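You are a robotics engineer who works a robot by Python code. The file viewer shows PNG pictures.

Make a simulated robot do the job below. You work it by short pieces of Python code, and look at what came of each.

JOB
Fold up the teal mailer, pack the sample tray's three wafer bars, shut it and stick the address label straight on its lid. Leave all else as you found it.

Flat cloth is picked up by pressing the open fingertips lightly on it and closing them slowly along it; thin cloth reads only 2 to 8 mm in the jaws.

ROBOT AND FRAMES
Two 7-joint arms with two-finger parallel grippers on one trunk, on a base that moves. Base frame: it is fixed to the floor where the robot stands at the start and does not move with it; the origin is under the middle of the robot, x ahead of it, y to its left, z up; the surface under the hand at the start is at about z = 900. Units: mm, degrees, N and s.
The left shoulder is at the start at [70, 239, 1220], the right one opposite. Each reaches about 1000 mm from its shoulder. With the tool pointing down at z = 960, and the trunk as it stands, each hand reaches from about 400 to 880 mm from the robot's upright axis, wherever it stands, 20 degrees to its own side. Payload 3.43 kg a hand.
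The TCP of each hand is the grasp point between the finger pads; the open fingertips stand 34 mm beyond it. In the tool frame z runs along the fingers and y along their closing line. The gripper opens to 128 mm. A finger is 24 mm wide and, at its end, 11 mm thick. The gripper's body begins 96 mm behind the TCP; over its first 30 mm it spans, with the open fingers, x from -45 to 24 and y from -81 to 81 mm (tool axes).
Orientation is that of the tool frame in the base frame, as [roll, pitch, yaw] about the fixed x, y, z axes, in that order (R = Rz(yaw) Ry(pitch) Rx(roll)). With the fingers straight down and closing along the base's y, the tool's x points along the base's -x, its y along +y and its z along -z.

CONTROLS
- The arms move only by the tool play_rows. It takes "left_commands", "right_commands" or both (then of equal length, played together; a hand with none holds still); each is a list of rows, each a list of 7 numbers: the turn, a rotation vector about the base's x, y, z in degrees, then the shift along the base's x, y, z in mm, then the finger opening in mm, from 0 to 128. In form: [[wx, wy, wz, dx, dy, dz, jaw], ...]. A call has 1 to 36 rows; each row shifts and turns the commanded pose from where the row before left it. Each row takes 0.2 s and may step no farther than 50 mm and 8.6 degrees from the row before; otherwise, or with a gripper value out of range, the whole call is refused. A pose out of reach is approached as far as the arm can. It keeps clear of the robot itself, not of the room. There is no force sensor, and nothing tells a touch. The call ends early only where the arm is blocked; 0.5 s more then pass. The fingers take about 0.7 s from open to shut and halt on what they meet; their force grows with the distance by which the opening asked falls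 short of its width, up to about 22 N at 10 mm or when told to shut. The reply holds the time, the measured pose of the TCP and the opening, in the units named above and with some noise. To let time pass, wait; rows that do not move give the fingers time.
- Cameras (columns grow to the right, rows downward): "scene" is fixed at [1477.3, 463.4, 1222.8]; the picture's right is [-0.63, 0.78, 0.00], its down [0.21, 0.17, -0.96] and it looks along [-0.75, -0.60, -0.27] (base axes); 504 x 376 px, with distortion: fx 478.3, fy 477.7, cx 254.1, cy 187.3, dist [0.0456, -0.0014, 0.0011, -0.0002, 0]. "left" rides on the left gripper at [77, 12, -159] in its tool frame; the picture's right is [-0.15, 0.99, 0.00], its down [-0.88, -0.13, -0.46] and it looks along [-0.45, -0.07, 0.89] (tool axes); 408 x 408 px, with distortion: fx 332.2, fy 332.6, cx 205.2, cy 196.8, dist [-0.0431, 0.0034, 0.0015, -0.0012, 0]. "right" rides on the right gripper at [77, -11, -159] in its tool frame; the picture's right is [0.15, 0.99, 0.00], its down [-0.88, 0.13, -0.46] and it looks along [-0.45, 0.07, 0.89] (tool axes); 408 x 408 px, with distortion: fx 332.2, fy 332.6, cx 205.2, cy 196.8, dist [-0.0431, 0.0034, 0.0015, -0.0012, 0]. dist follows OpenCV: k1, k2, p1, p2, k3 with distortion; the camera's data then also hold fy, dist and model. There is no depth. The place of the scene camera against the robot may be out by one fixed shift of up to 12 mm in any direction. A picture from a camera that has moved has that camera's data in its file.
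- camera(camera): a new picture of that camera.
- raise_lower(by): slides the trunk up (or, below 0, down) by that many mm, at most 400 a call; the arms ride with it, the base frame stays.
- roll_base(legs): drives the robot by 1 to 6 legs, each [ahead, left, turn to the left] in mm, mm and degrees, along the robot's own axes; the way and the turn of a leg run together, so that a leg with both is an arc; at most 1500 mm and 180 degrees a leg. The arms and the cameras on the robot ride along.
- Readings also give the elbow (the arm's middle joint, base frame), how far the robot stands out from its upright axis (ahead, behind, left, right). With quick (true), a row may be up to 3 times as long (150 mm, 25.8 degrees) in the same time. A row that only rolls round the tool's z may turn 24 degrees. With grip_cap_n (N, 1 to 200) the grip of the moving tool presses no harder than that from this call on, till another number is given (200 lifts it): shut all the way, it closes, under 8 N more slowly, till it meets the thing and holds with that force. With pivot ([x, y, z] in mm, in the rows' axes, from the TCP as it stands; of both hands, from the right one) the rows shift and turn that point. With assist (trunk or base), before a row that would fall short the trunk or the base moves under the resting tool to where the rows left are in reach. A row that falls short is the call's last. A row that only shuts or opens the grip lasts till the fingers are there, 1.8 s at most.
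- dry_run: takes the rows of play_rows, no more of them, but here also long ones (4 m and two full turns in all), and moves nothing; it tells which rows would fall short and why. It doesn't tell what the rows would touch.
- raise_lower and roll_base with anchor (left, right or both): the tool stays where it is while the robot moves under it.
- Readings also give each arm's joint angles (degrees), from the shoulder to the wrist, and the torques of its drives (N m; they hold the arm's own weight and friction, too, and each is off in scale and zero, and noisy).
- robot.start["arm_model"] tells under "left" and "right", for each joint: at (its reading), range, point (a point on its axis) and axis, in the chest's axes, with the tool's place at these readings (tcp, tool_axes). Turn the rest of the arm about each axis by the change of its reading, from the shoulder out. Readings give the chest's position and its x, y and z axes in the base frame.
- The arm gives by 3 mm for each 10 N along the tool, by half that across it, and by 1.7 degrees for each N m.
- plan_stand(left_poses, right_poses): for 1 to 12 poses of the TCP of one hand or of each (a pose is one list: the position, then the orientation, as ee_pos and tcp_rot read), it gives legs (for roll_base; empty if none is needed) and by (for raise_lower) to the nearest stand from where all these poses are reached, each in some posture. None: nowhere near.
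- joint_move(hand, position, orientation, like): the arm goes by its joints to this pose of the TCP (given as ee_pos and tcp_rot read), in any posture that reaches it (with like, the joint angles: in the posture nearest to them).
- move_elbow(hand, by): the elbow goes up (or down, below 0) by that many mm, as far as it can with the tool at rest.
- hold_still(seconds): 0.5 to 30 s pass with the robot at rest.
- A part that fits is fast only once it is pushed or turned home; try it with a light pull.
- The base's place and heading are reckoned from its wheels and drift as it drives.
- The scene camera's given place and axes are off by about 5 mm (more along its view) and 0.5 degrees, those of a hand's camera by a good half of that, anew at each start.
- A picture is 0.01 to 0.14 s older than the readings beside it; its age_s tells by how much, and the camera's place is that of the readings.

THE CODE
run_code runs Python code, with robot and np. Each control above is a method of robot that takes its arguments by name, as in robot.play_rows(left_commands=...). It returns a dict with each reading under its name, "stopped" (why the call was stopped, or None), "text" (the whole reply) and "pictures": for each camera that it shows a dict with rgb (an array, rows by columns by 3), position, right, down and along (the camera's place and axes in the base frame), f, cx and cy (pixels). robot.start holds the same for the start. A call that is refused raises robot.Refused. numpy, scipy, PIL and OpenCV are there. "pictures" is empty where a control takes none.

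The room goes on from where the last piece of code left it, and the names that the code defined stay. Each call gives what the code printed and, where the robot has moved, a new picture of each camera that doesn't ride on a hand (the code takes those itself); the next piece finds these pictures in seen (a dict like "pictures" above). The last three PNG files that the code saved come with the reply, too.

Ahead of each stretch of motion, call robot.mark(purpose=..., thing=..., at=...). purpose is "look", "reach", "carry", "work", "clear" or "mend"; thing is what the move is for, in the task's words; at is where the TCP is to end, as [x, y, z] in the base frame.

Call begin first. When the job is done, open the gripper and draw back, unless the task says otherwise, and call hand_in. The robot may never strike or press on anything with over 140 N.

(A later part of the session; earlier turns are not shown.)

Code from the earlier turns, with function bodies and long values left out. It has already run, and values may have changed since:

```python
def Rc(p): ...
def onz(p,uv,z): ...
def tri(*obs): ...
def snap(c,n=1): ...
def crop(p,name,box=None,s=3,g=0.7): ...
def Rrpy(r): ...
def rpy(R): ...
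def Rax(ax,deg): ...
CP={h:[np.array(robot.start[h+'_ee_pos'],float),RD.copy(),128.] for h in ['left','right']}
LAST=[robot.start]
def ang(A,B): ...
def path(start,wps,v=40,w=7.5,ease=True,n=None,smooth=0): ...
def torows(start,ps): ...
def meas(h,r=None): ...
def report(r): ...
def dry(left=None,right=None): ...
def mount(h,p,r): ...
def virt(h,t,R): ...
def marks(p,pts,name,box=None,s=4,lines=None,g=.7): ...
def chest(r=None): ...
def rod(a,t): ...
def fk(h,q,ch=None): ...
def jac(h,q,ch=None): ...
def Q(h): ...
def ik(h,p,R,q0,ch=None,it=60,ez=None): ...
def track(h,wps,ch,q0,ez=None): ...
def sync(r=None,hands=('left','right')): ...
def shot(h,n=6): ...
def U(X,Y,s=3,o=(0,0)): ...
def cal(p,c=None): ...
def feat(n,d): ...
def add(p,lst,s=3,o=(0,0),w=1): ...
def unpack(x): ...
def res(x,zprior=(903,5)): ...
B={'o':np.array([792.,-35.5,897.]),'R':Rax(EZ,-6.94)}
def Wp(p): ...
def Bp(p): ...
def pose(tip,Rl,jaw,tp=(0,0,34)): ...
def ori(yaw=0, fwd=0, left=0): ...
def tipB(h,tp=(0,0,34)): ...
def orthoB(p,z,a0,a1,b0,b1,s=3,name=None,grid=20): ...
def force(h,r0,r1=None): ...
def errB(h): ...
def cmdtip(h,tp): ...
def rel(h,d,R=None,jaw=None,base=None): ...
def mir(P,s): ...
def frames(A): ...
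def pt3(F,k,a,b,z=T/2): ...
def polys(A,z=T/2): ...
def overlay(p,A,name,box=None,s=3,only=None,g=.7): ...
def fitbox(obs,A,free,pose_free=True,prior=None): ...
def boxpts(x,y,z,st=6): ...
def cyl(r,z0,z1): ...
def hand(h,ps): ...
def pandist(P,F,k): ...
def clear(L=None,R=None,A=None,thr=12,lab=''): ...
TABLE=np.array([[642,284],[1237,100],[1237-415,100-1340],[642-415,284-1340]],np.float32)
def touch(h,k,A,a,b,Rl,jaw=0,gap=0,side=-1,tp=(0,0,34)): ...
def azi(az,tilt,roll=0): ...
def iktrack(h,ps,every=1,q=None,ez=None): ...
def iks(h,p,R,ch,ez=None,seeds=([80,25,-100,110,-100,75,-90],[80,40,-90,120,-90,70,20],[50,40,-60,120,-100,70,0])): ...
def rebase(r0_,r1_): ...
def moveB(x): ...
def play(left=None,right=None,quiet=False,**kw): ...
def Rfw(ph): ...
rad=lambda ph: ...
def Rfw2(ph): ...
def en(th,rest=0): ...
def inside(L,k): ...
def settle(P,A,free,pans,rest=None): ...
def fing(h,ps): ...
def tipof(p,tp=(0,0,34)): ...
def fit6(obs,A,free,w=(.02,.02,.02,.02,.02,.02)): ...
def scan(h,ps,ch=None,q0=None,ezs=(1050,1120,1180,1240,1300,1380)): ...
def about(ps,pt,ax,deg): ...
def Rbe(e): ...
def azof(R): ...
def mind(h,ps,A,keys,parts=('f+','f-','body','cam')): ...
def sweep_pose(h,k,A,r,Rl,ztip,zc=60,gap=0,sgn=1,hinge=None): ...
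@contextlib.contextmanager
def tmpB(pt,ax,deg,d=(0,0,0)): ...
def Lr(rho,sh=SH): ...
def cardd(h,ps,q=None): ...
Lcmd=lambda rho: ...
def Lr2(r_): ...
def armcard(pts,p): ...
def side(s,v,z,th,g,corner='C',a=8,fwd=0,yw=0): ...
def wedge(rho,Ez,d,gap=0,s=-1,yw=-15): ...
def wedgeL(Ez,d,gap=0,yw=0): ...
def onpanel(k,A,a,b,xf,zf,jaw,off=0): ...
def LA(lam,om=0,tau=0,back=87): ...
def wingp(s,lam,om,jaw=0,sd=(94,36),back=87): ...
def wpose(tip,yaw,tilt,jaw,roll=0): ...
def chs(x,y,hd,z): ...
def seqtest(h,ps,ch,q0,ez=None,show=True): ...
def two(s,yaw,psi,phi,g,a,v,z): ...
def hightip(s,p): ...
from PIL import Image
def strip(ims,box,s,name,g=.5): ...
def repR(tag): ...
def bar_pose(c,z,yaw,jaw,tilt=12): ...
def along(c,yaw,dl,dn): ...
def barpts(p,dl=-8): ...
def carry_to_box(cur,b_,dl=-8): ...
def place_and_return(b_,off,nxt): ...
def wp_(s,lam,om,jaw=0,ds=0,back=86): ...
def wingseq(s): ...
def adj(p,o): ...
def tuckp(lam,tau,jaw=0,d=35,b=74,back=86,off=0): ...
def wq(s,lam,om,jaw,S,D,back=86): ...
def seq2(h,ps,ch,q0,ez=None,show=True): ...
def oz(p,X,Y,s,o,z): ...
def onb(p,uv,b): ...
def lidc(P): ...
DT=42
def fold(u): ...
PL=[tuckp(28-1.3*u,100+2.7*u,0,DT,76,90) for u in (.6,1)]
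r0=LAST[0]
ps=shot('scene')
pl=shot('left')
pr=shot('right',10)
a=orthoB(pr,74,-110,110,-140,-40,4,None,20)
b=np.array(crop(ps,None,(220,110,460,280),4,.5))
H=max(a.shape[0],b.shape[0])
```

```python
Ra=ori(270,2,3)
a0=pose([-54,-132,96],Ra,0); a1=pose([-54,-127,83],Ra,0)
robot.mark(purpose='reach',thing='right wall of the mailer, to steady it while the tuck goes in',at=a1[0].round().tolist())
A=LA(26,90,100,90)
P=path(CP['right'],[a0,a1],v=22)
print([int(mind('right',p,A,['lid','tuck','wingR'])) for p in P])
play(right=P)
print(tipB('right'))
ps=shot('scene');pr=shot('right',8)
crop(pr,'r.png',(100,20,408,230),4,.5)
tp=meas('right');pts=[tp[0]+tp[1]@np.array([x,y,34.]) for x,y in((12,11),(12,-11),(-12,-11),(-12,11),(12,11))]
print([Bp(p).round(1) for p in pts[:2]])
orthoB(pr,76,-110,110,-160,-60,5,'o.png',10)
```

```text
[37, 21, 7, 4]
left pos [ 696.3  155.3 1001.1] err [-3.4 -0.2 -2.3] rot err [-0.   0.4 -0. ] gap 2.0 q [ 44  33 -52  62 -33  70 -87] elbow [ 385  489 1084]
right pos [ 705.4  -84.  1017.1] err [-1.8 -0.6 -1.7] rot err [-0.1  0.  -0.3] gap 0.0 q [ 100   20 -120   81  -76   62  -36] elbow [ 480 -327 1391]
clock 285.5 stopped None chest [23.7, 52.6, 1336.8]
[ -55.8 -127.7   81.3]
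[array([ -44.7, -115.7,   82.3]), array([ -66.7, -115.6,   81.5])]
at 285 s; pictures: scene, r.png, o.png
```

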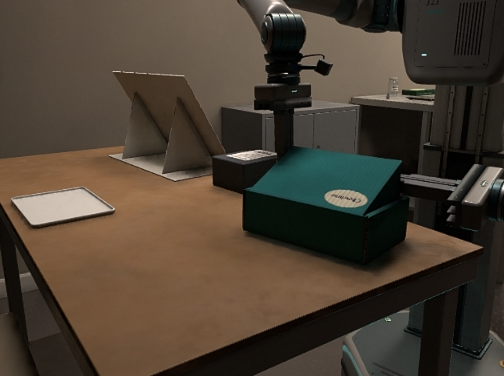

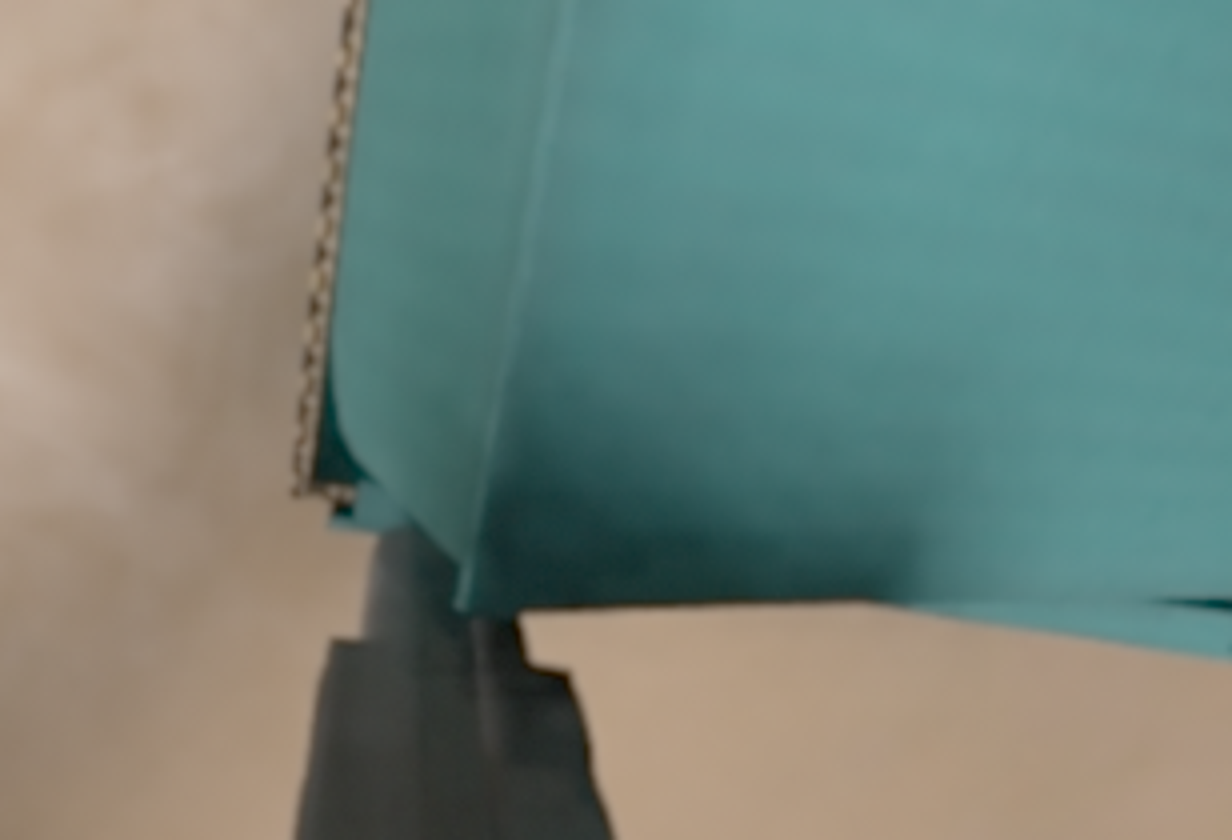

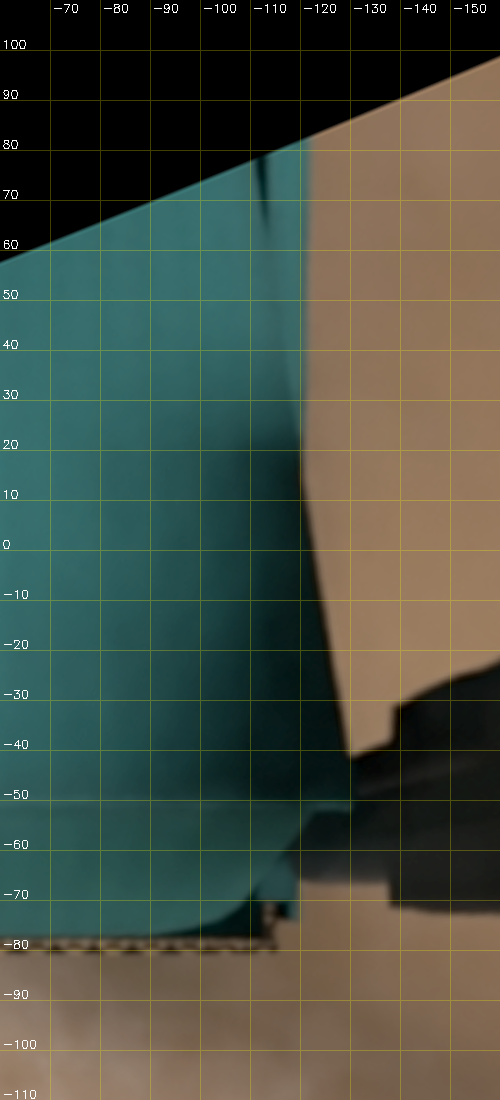

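```python
r0=LAST[0]
a2=pose([-54,-123.7,80],Ra,0);a3=pose([-54,-123.7,74.5],Ra,0)
robot.mark(purpose='work',thing='steady the mailer and ease the tuck behind the front wall',at=a3[0].round().tolist())
play(right=[a2,a3],quiet=True); print(tipB('right'),errB('right'),force('right',r0))
r1=LAST[0]
pr=shot('right',8); crop(pr,'r0.png',(100,20,408,230),4,.5)
```

```text
[ -55.5 -122.5   77.2] [-1.5  1.3  2.7] [ 0.4 -1.  -3.3]
at 286 s; pictures: scene, r0.png
```

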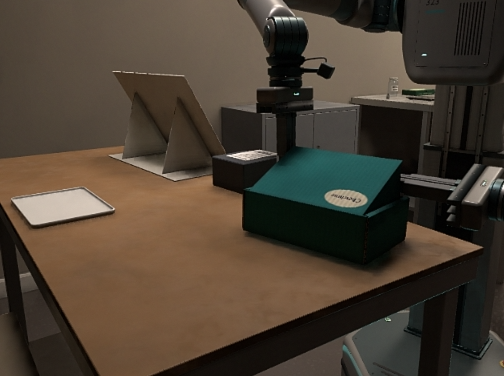

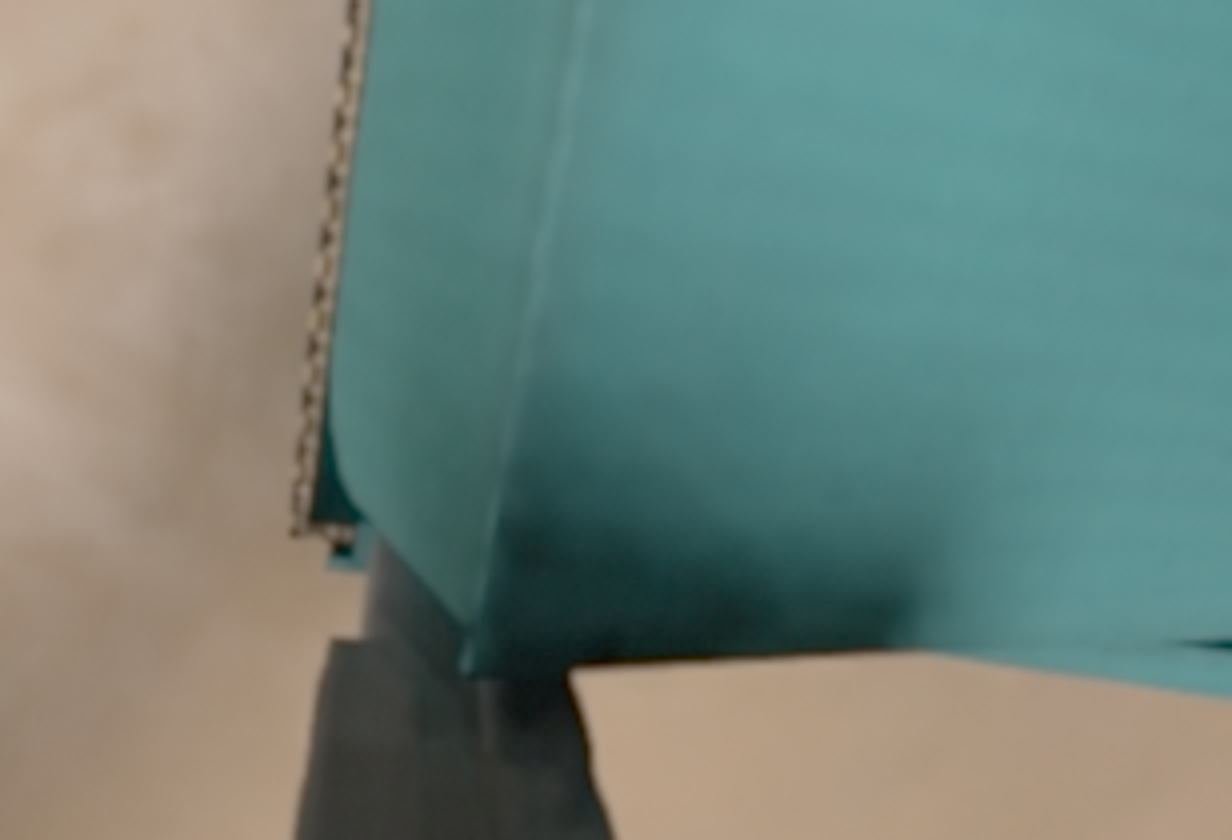

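```python
a4=rel('right',[0,-.7,-3]); moveB([3.5,0,0])
tg=tuckp(27.2,100.3,0,DT,76,84.8)
print(Bp(tg[0])-Bp(meas('left')[0]))
PL=[CP['left']]+path(CP['left'],[tg],n=3)
play(left=PL,right=[a4]*4); print(tipB('right'),errB('right'),'FR',force('right',r0),'FL',force('left',r0))
ps=shot('scene');pl=shot('left');pr=shot('right',8)
crop(pr,'r.png',(100,20,408,230),4,.5)
crop(pl,'l.png',(90,50,260,290),4,.45)
a=orthoB(pr,74,-110,110,-140,0,4,None,20)
b=np.array(crop(ps,None,(220,110,460,280),4,.5));H=max(a.shape[0],b.shape[0])
Image.fromarray(np.hstack([np.pad(a,((0,H-a.shape[0]),(0,0),(0,0))),np.pad(b,((0,H-b.shape[0]),(0,0),(0,0)))])).save('o.png')
```

```text
B [767.8  44.4 901.9] -0.89
[12.   0.1  3.1]
left pos [ 706.7  154.6 1003.3] err [-1.8 -0.8 -1.5] rot err [ 0.1 -0.  -0.9] gap 1.9 q [ 46  32 -53  58 -32  72 -84] elbow [ 392  479 1089]
right pos [ 707.5  -80.3 1013.2] err [0.3 0.5 5.9] rot err [ 0.3 -0.4 -0.3] gap 0.0 q [  99   19 -120   81  -76   61  -35] elbow [ 484 -324 1385]
clock 287.5 stopped None chest [23.2, 52.9, 1336.8]
[ -57.  -123.7   77.4] [0.3 0.5 5.9] FR [-6.1 -2.3 -4.3] FL [ 4.7 -0.2  0.4]
at 287 s; pictures: scene, r.png, l.png, o.png
```

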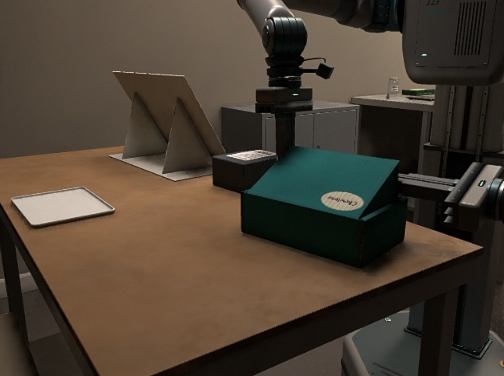

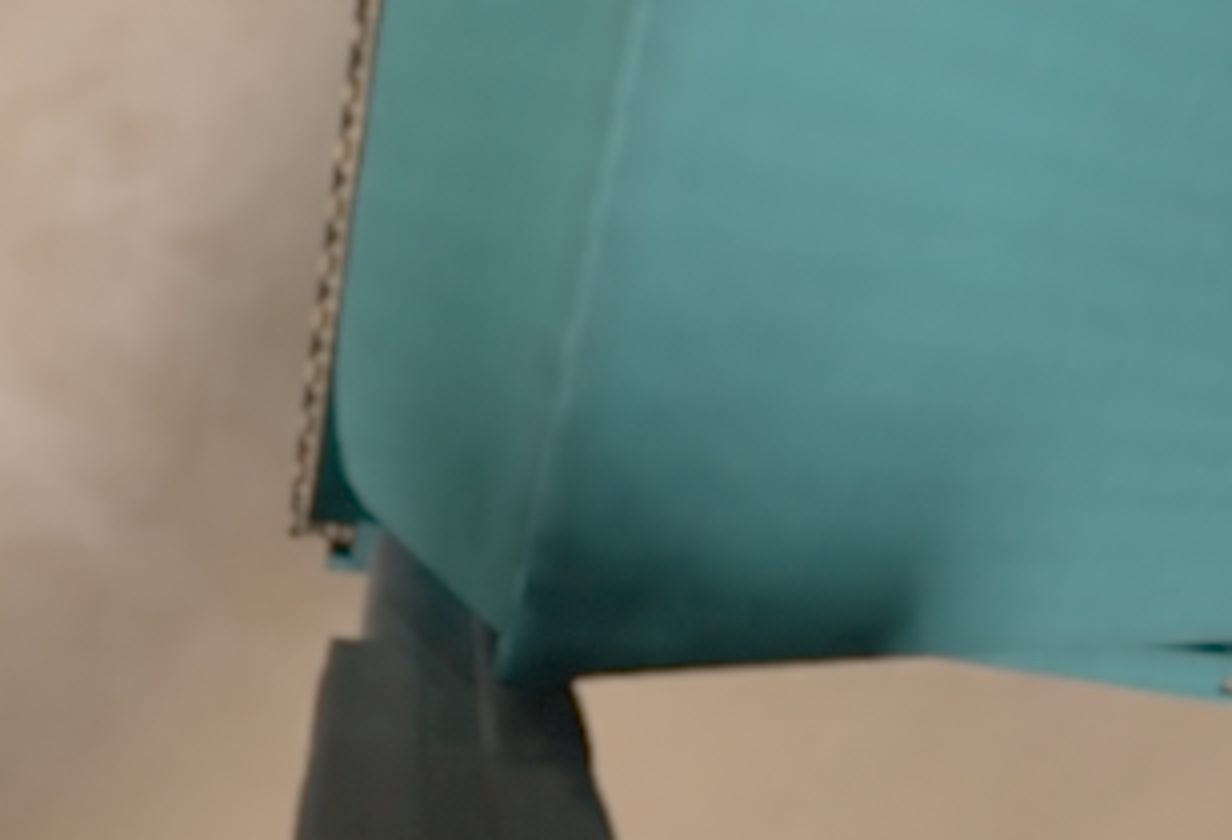

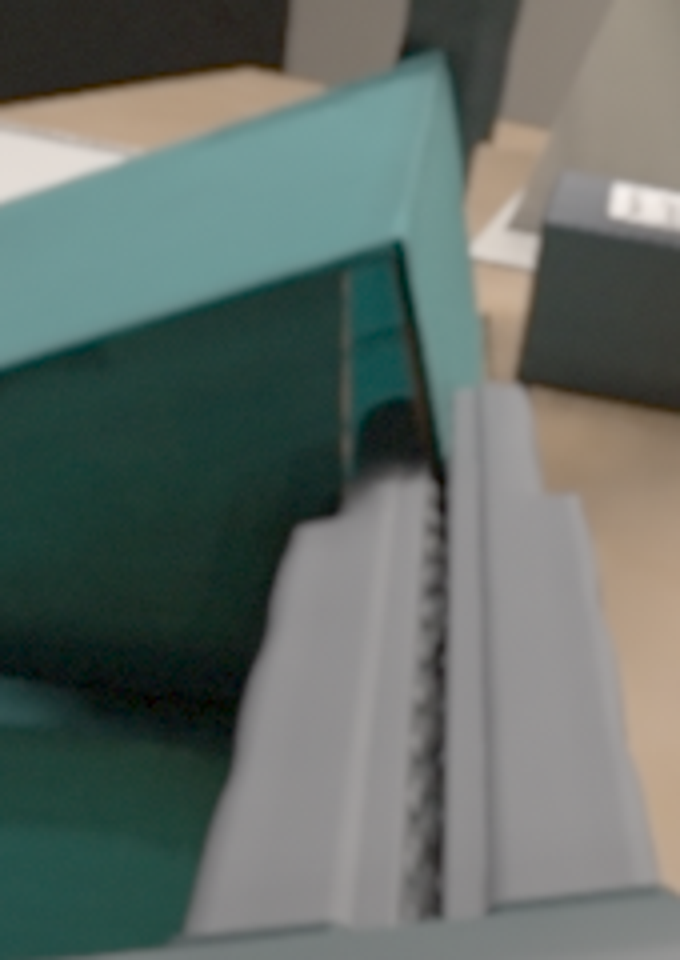

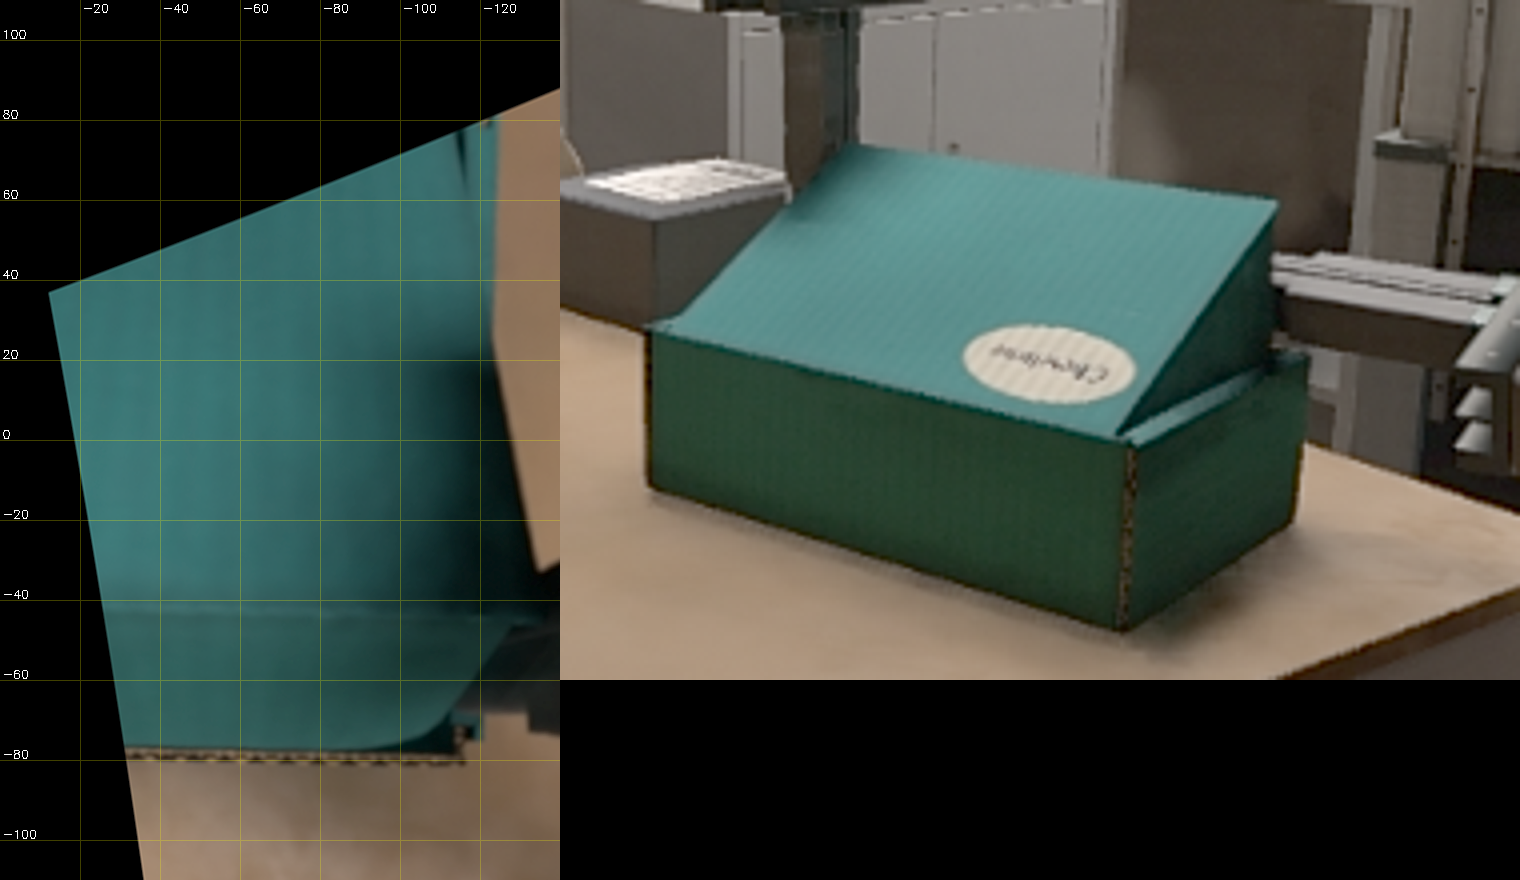

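```python
r1=LAST[0]
PL=[tuckp(l,100.3,0,DT,76,84.8) for l in (26.6,25.5,24.4,23.9)]
robot.mark(purpose='work',thing='put the tuck flap in behind the front wall',at=PL[-1][0].round().tolist())
play(left=PL); print('FR',force('right',r1),'FL',force('left',r1))
ps=shot('scene');pl=shot('left');pr=shot('right',8)
crop(pr,'r.png',(100,20,408,230),4,.5)
crop(pl,'l.png',(90,50,260,290),4,.45)
a=orthoB(pr,74,-110,110,-140,0,4,None,20)
b=np.array(crop(ps,None,(220,110,460,280),4,.5));H=max(a.shape[0],b.shape[0])
Image.fromarray(np.hstack([np.pad(a,((0,H-a.shape[0]),(0,0),(0,0))),np.pad(b,((0,H-b.shape[0]),(0,0),(0,0)))])).save('o.png')
```

```text
left pos [705.1 155.7 996. ] err [-2.   0.3 -0.4] rot err [ 0.1  0.2 -0.9] gap 1.9 q [ 46  31 -52  57 -33  73 -88] elbow [ 393  474 1084]
right pos [ 707.1  -80.3 1013.3] err [-0.1  0.5  6. ] rot err [ 0.3 -0.4 -0.3] gap 0.0 q [  99   20 -120   81  -76   61  -35] elbow [ 484 -324 1385]
clock 288.8 stopped None chest [22.8, 52.9, 1336.9]
FR [ 1.   0.5 -0.5] FL [-0.9  0.3 -1.4]
at 289 s; pictures: scene, r.png, l.png, o.png
```

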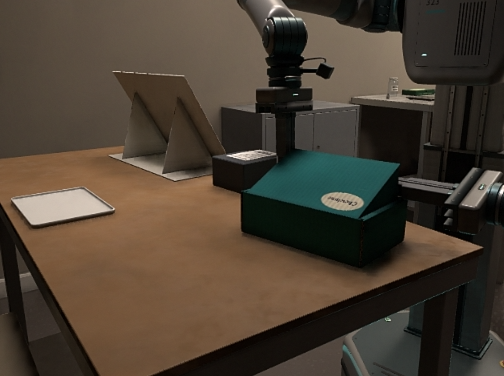

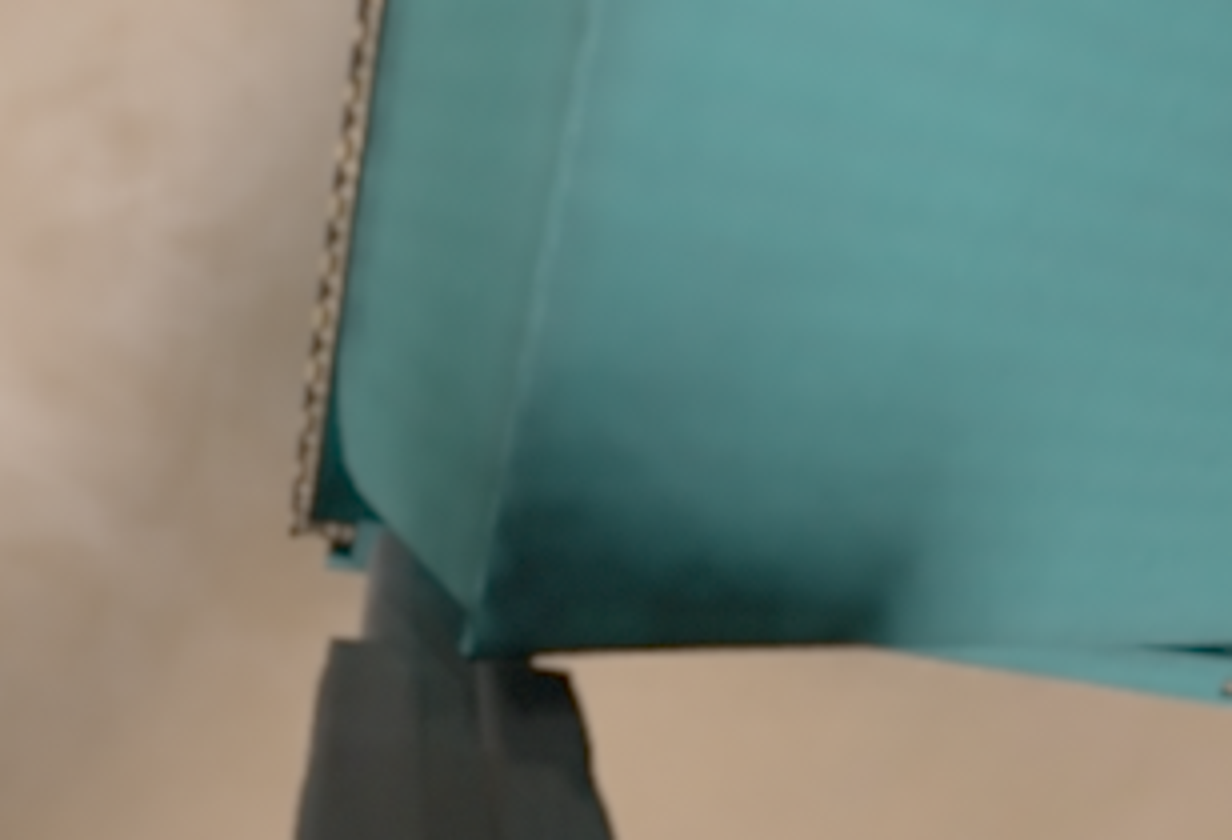

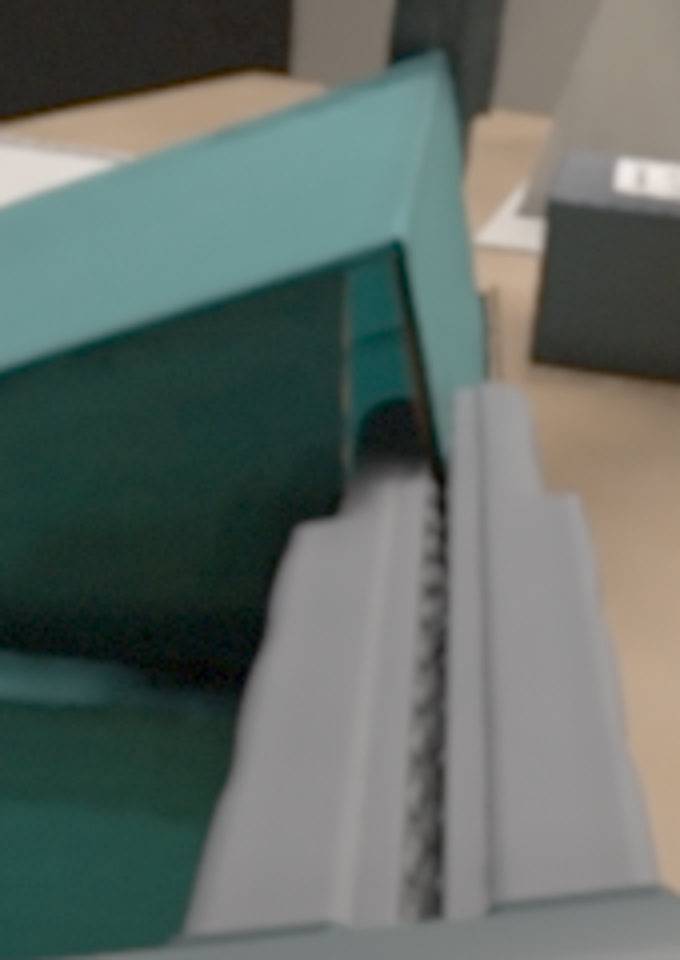

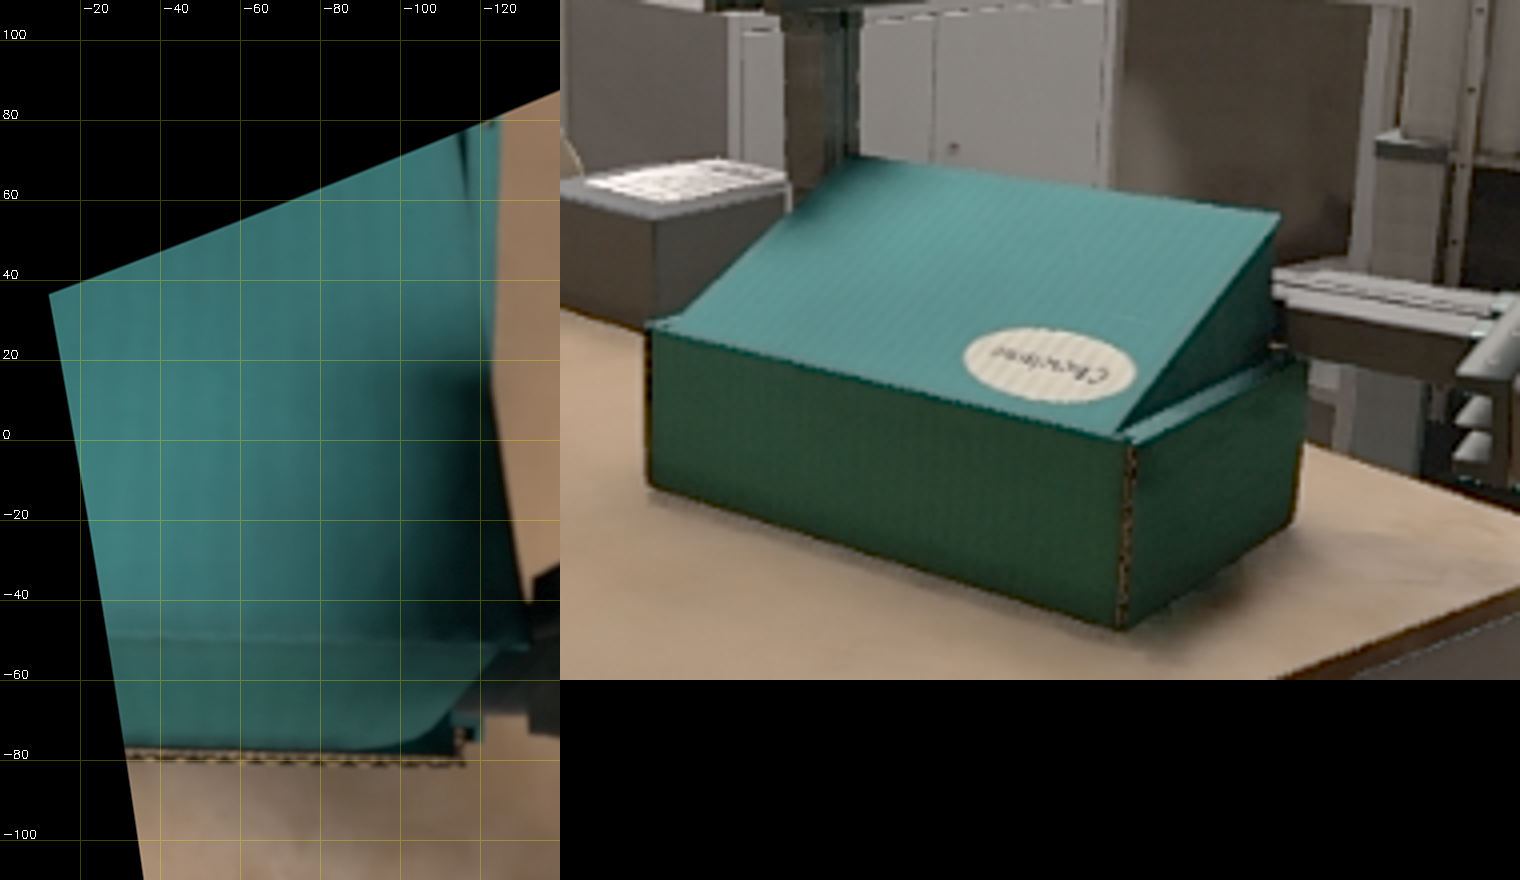

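```python
def crease():
    p,R=meas('left'); return Bp(p+R@np.array([DT,0,34.]))
tg=tuckp(22.7,100.3,0,DT,76,86)
c=Bp(tg[0]+tg[1]@np.array([DT,0,34.]))+errB('left')*[.5,0,1];print(crease(),c)
lam=np.degrees(np.arcsin((c[2]-75.6)/148.5)); zc=c[2]+1.6-(-52-c[0])*np.tan(np.radians(lam)); print(lam,zc)
Rp=ori(270,4,0)
p1=rel('right',[0,-4,14]);p2=pose([-52,-127,147],Ra,0);p3=pose([-44,-90,156],Rp,0);p4=pose([-41,-25,150],Rp,0);p5=pose([-41,-15,zc+4],Rp,0)
P=path(CP['right'],[p1,p2,p3,p4,p5],v=36)
A=LA(lam+.7,90,100,87)
print([int(mind('right',p,A,['lid','tuck','wingR'])) for p in P]); clear(tg,p5,A,0)
robot.mark(purpose='reach',thing='top of the mailer lid',at=p5[0].round().tolist())
r0=LAST[0]
play(left=[CP['left']]+path(CP['left'],[tg],n=2),right=P)
print(crease(),tipB('right'),force('left',r0))
ps=shot('scene');pl=shot('left');pr=shot('right',8)
crop(pr,'r.png',None,2.4,.5)
crop(pl,'l.png',(60,20,260,290),4,.45)
crop(ps,'s.png',(220,110,460,280),4.5,.5)
```

```text
[-55.   76.1 134.8] [-56.3  76.  132.2]
22.40072233921048 132.0028293801364
[5, 4, 14, 20, 17, 14, 1]
 hands:86
left pos [704.1 155.6 995.4] err [-1.1  0.2  1.9] rot err [-0.1  0.2 -0.3] gap 2.2 q [ 45  31 -52  58 -33  72 -90] elbow [ 389  477 1087]
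right pos [ 723.3   27.2 1071.5] err [-0.9 -2.9 -0.3] rot err [ 0.   0.3 -0.1] gap 0.0 q [ 102    6 -117   71  -73   68  -31] elbow [ 499 -224 1412]
clock 290.6 stopped None chest [23.7, 52.7, 1338.8]
[-56.5  76.2 134.6] [-42.1 -17.9 135.7] [-5.4 -1.2 -1.3]
at 291 s; pictures: scene, r.png, l.png, s.png
```

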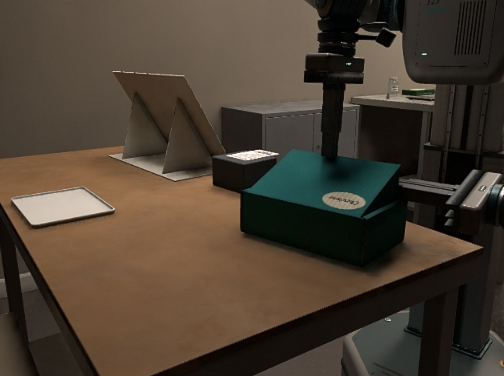

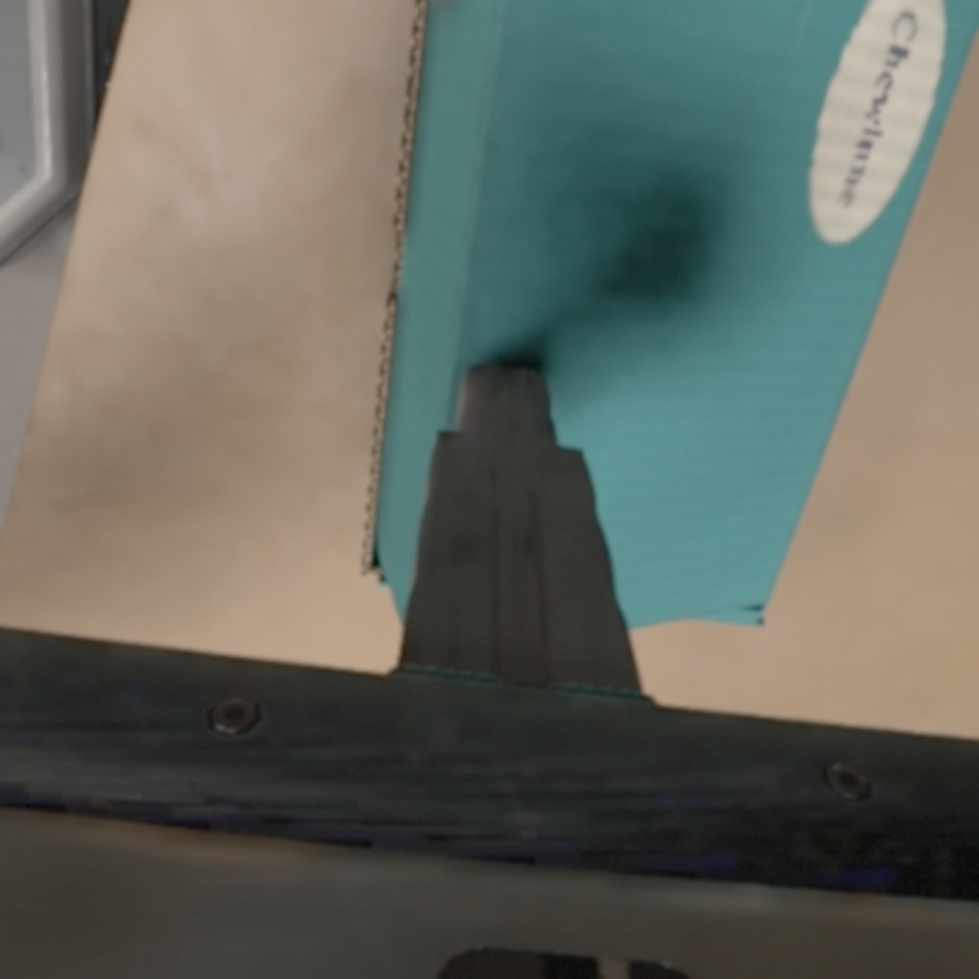

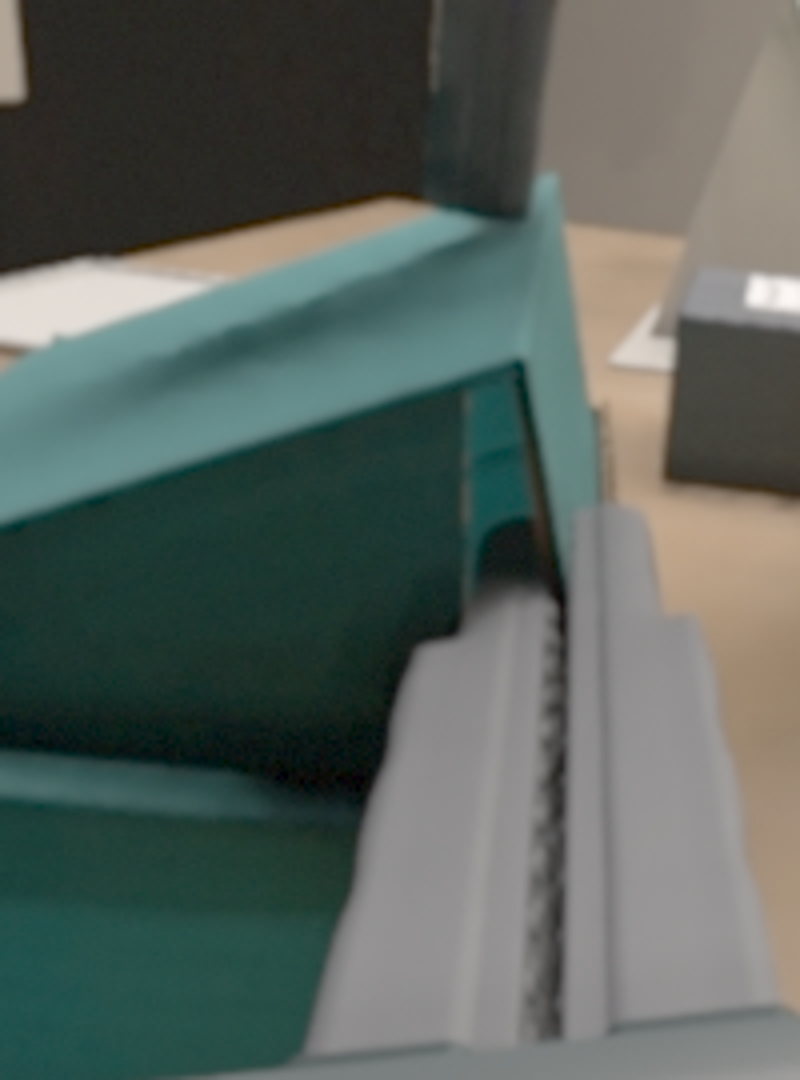

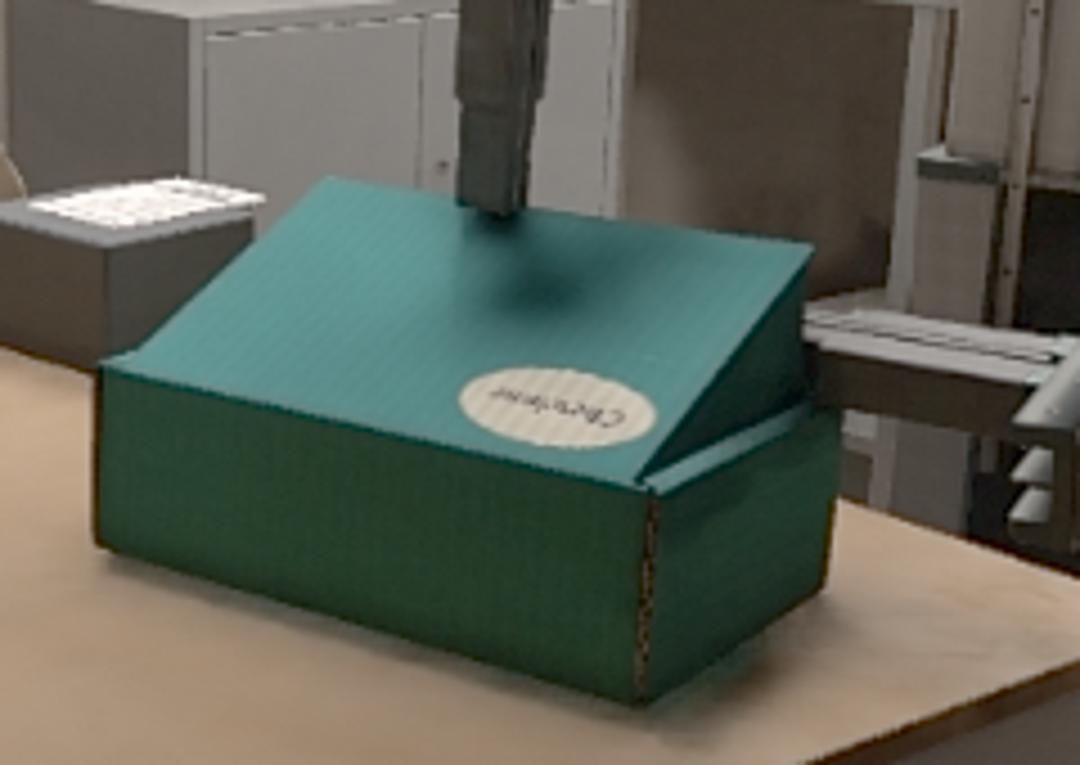

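```python
p6=pose([-41,-15,131.5],Rp,0)
robot.mark(purpose='work',thing='hold the mailer lid down',at=p6[0].round().tolist())
play(right=[p6],quiet=True)
pL,RL=meas('left'); n=RL[:,1]*np.sign(RL[:,1]@-B['R'][:,0]); print(n)
l1=[pL+n*5.2+[0,0,.5],CP['left'][1],11]
l2=[l1[0]+B['R']@np.array([-1,42,0]),l1[1],11]
robot.mark(purpose='clear',thing='tuck flap of the mailer lid',at=l2[0].round().tolist())
play(left=[l1,l1]+path(l1,[l2],v=20))
print(tipB('right'),tipB('left'))
ps=shot('scene');pl=shot('left');pr=shot('right',8)
crop(pr,'r.png',None,2.4,.5)
crop(pl,'l.png',(0,20,300,290),4,.45)
crop(ps,'s.png',(220,110,460,280),4.5,.5)
```

```text
[-1.   0.   0.2]
left pos [696.8 198.5 996.9] err [-1.8  0.5  0.1] rot err [-0.2  0.  -0.2] gap 10.9 q [ 45  35 -52  58 -31  75 -91] elbow [ 379  504 1094]
right pos [ 723.2   28.1 1066.4] err [-1.  -2.  -0.9] rot err [-0.2  0.2 -0. ] gap 0.0 q [ 102    6 -117   72  -73   68  -31] elbow [ 499 -220 1410]
clock 292.7 stopped None chest [23.8, 52.8, 1336.7]
[-42.1 -17.1 130.6] [-73.5 119.   95.1]
at 293 s; pictures: scene, r.png, l.png, s.png
```

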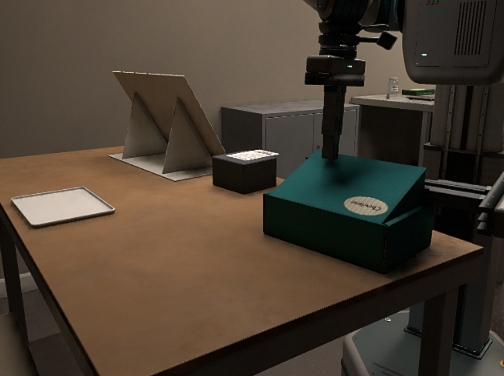

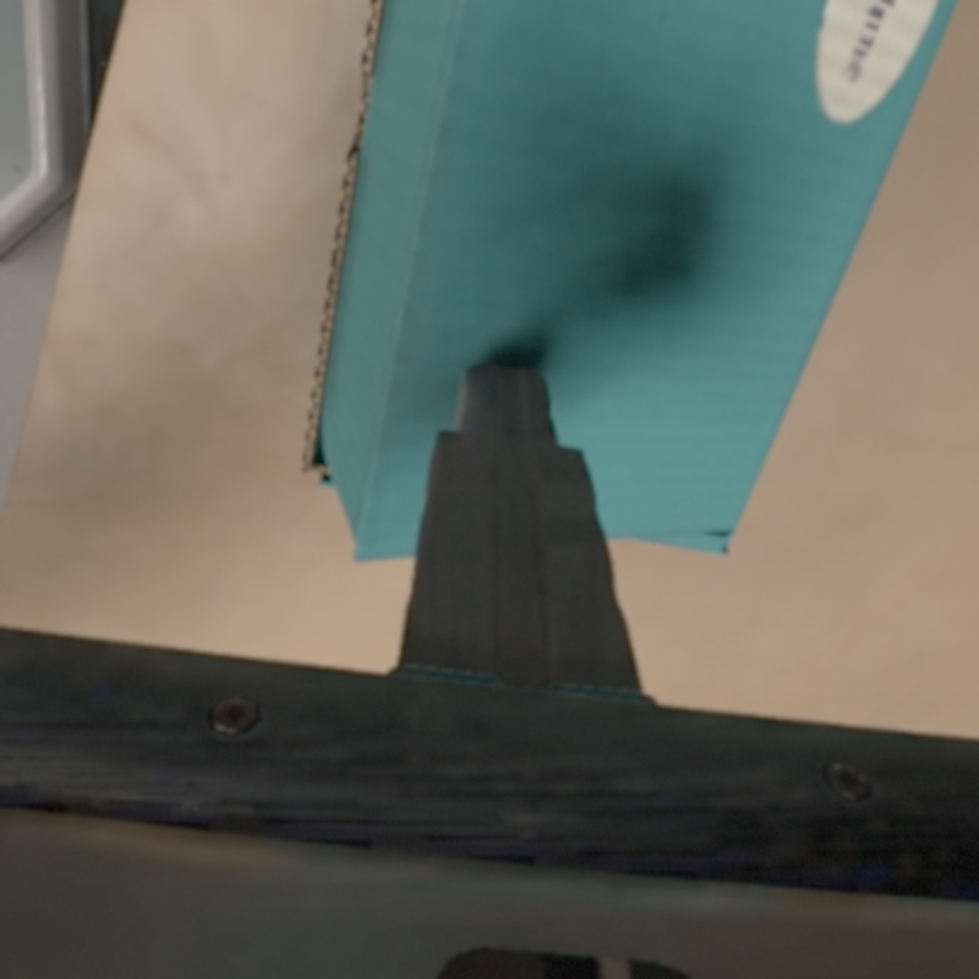

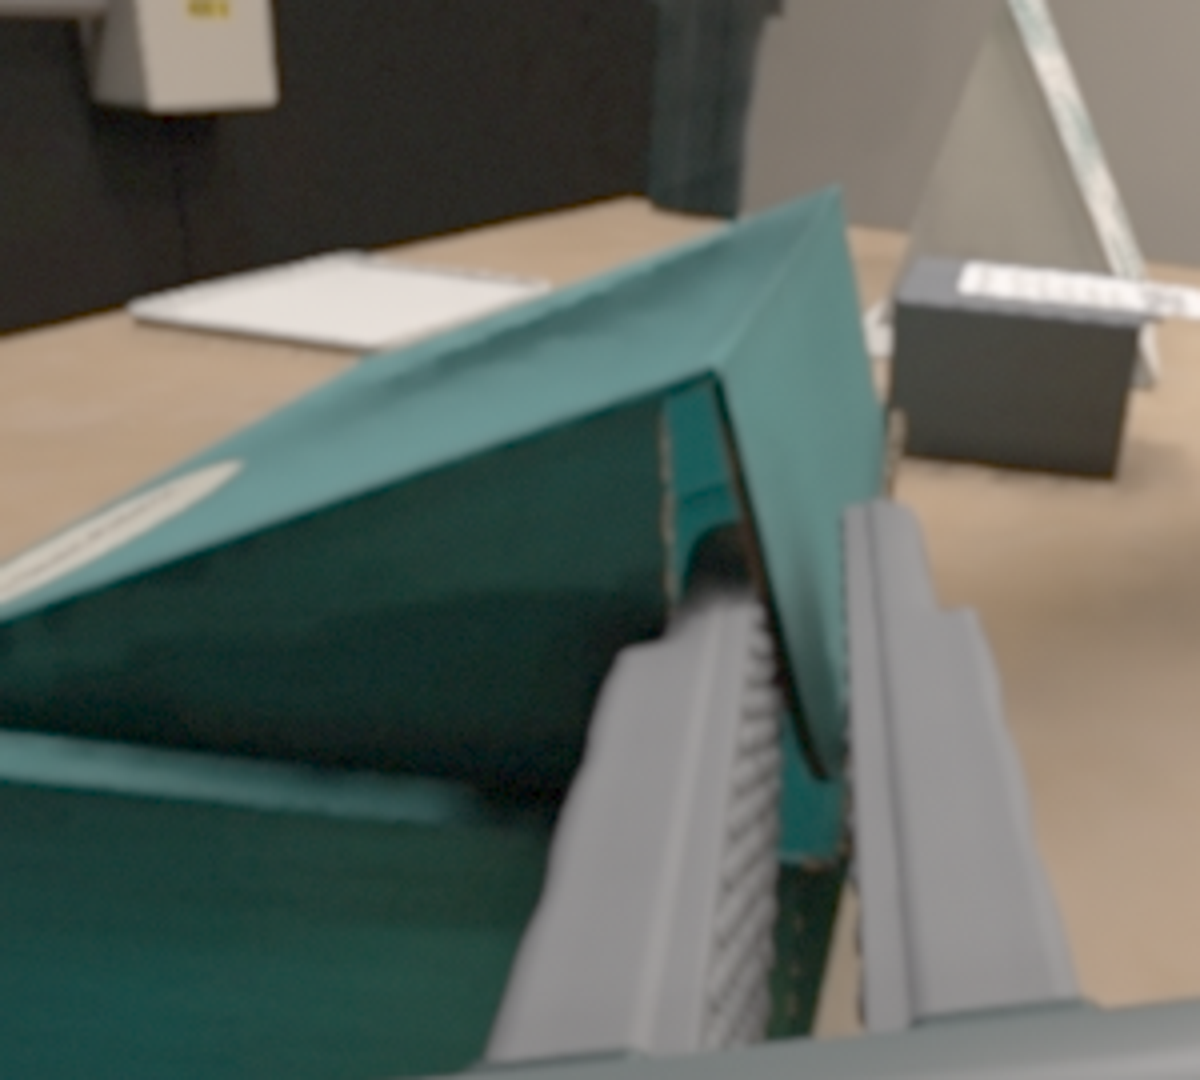

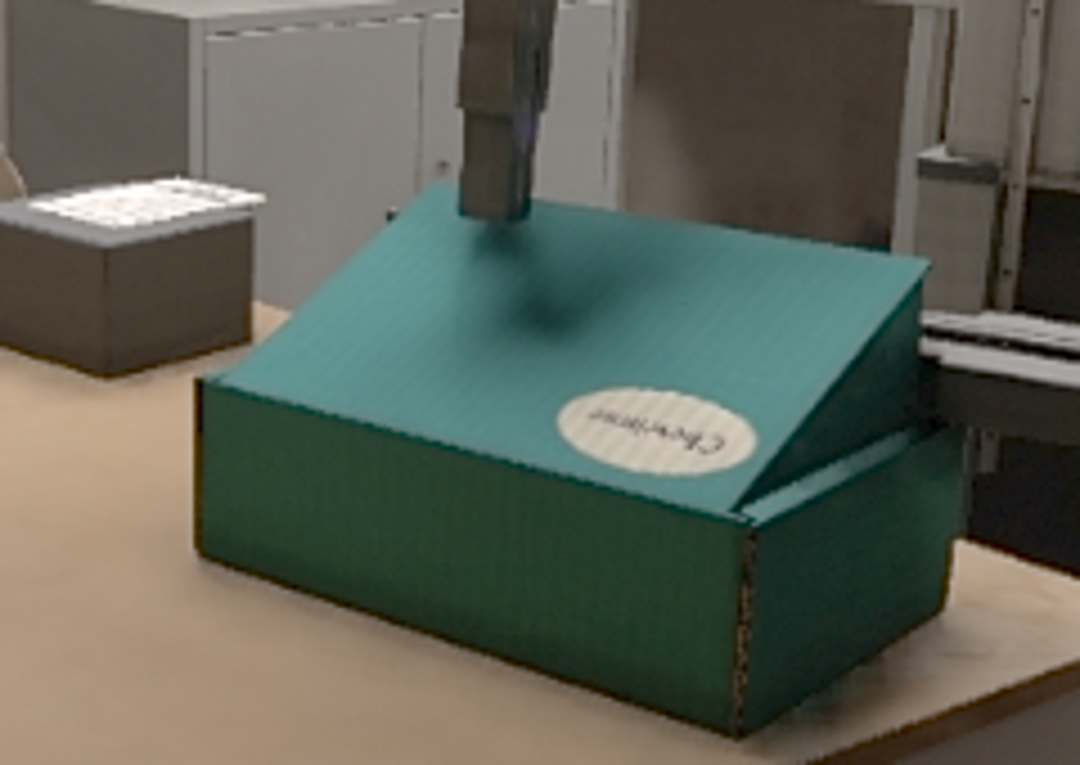

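```python
orthoB(pr,75,-130,110,-130,170,3.6,'o.png',20)
def tabB(): return np.array([Bp([x,y,900])[:2] for x,y in TABLE.reshape(-1,2)]).round()
print(tabB())
so=(220,110)
print('scene',oz(ps,742,738,4.5,so,900),oz(ps,197,555,4.5,so,900),oz(ps,945,612,4.5,so,900))
print('edge',oz(ps,825,763,4.5,so,900),oz(ps,1078,660,4.5,so,900))
```

```text
[[ -130.   238.]
 [  468.    63.]
 [   74. -1283.]
 [ -524. -1109.]]
scene [[ 75.3 156.5  -1.9]] [[ 57.2 -86.   -1.9]] [[-73.  168.9  -1.9]]
edge [[ 75.4 184.6  -1.9]] [[-58.9 220.8  -1.9]]
at 293 s; pictures: o.png
```

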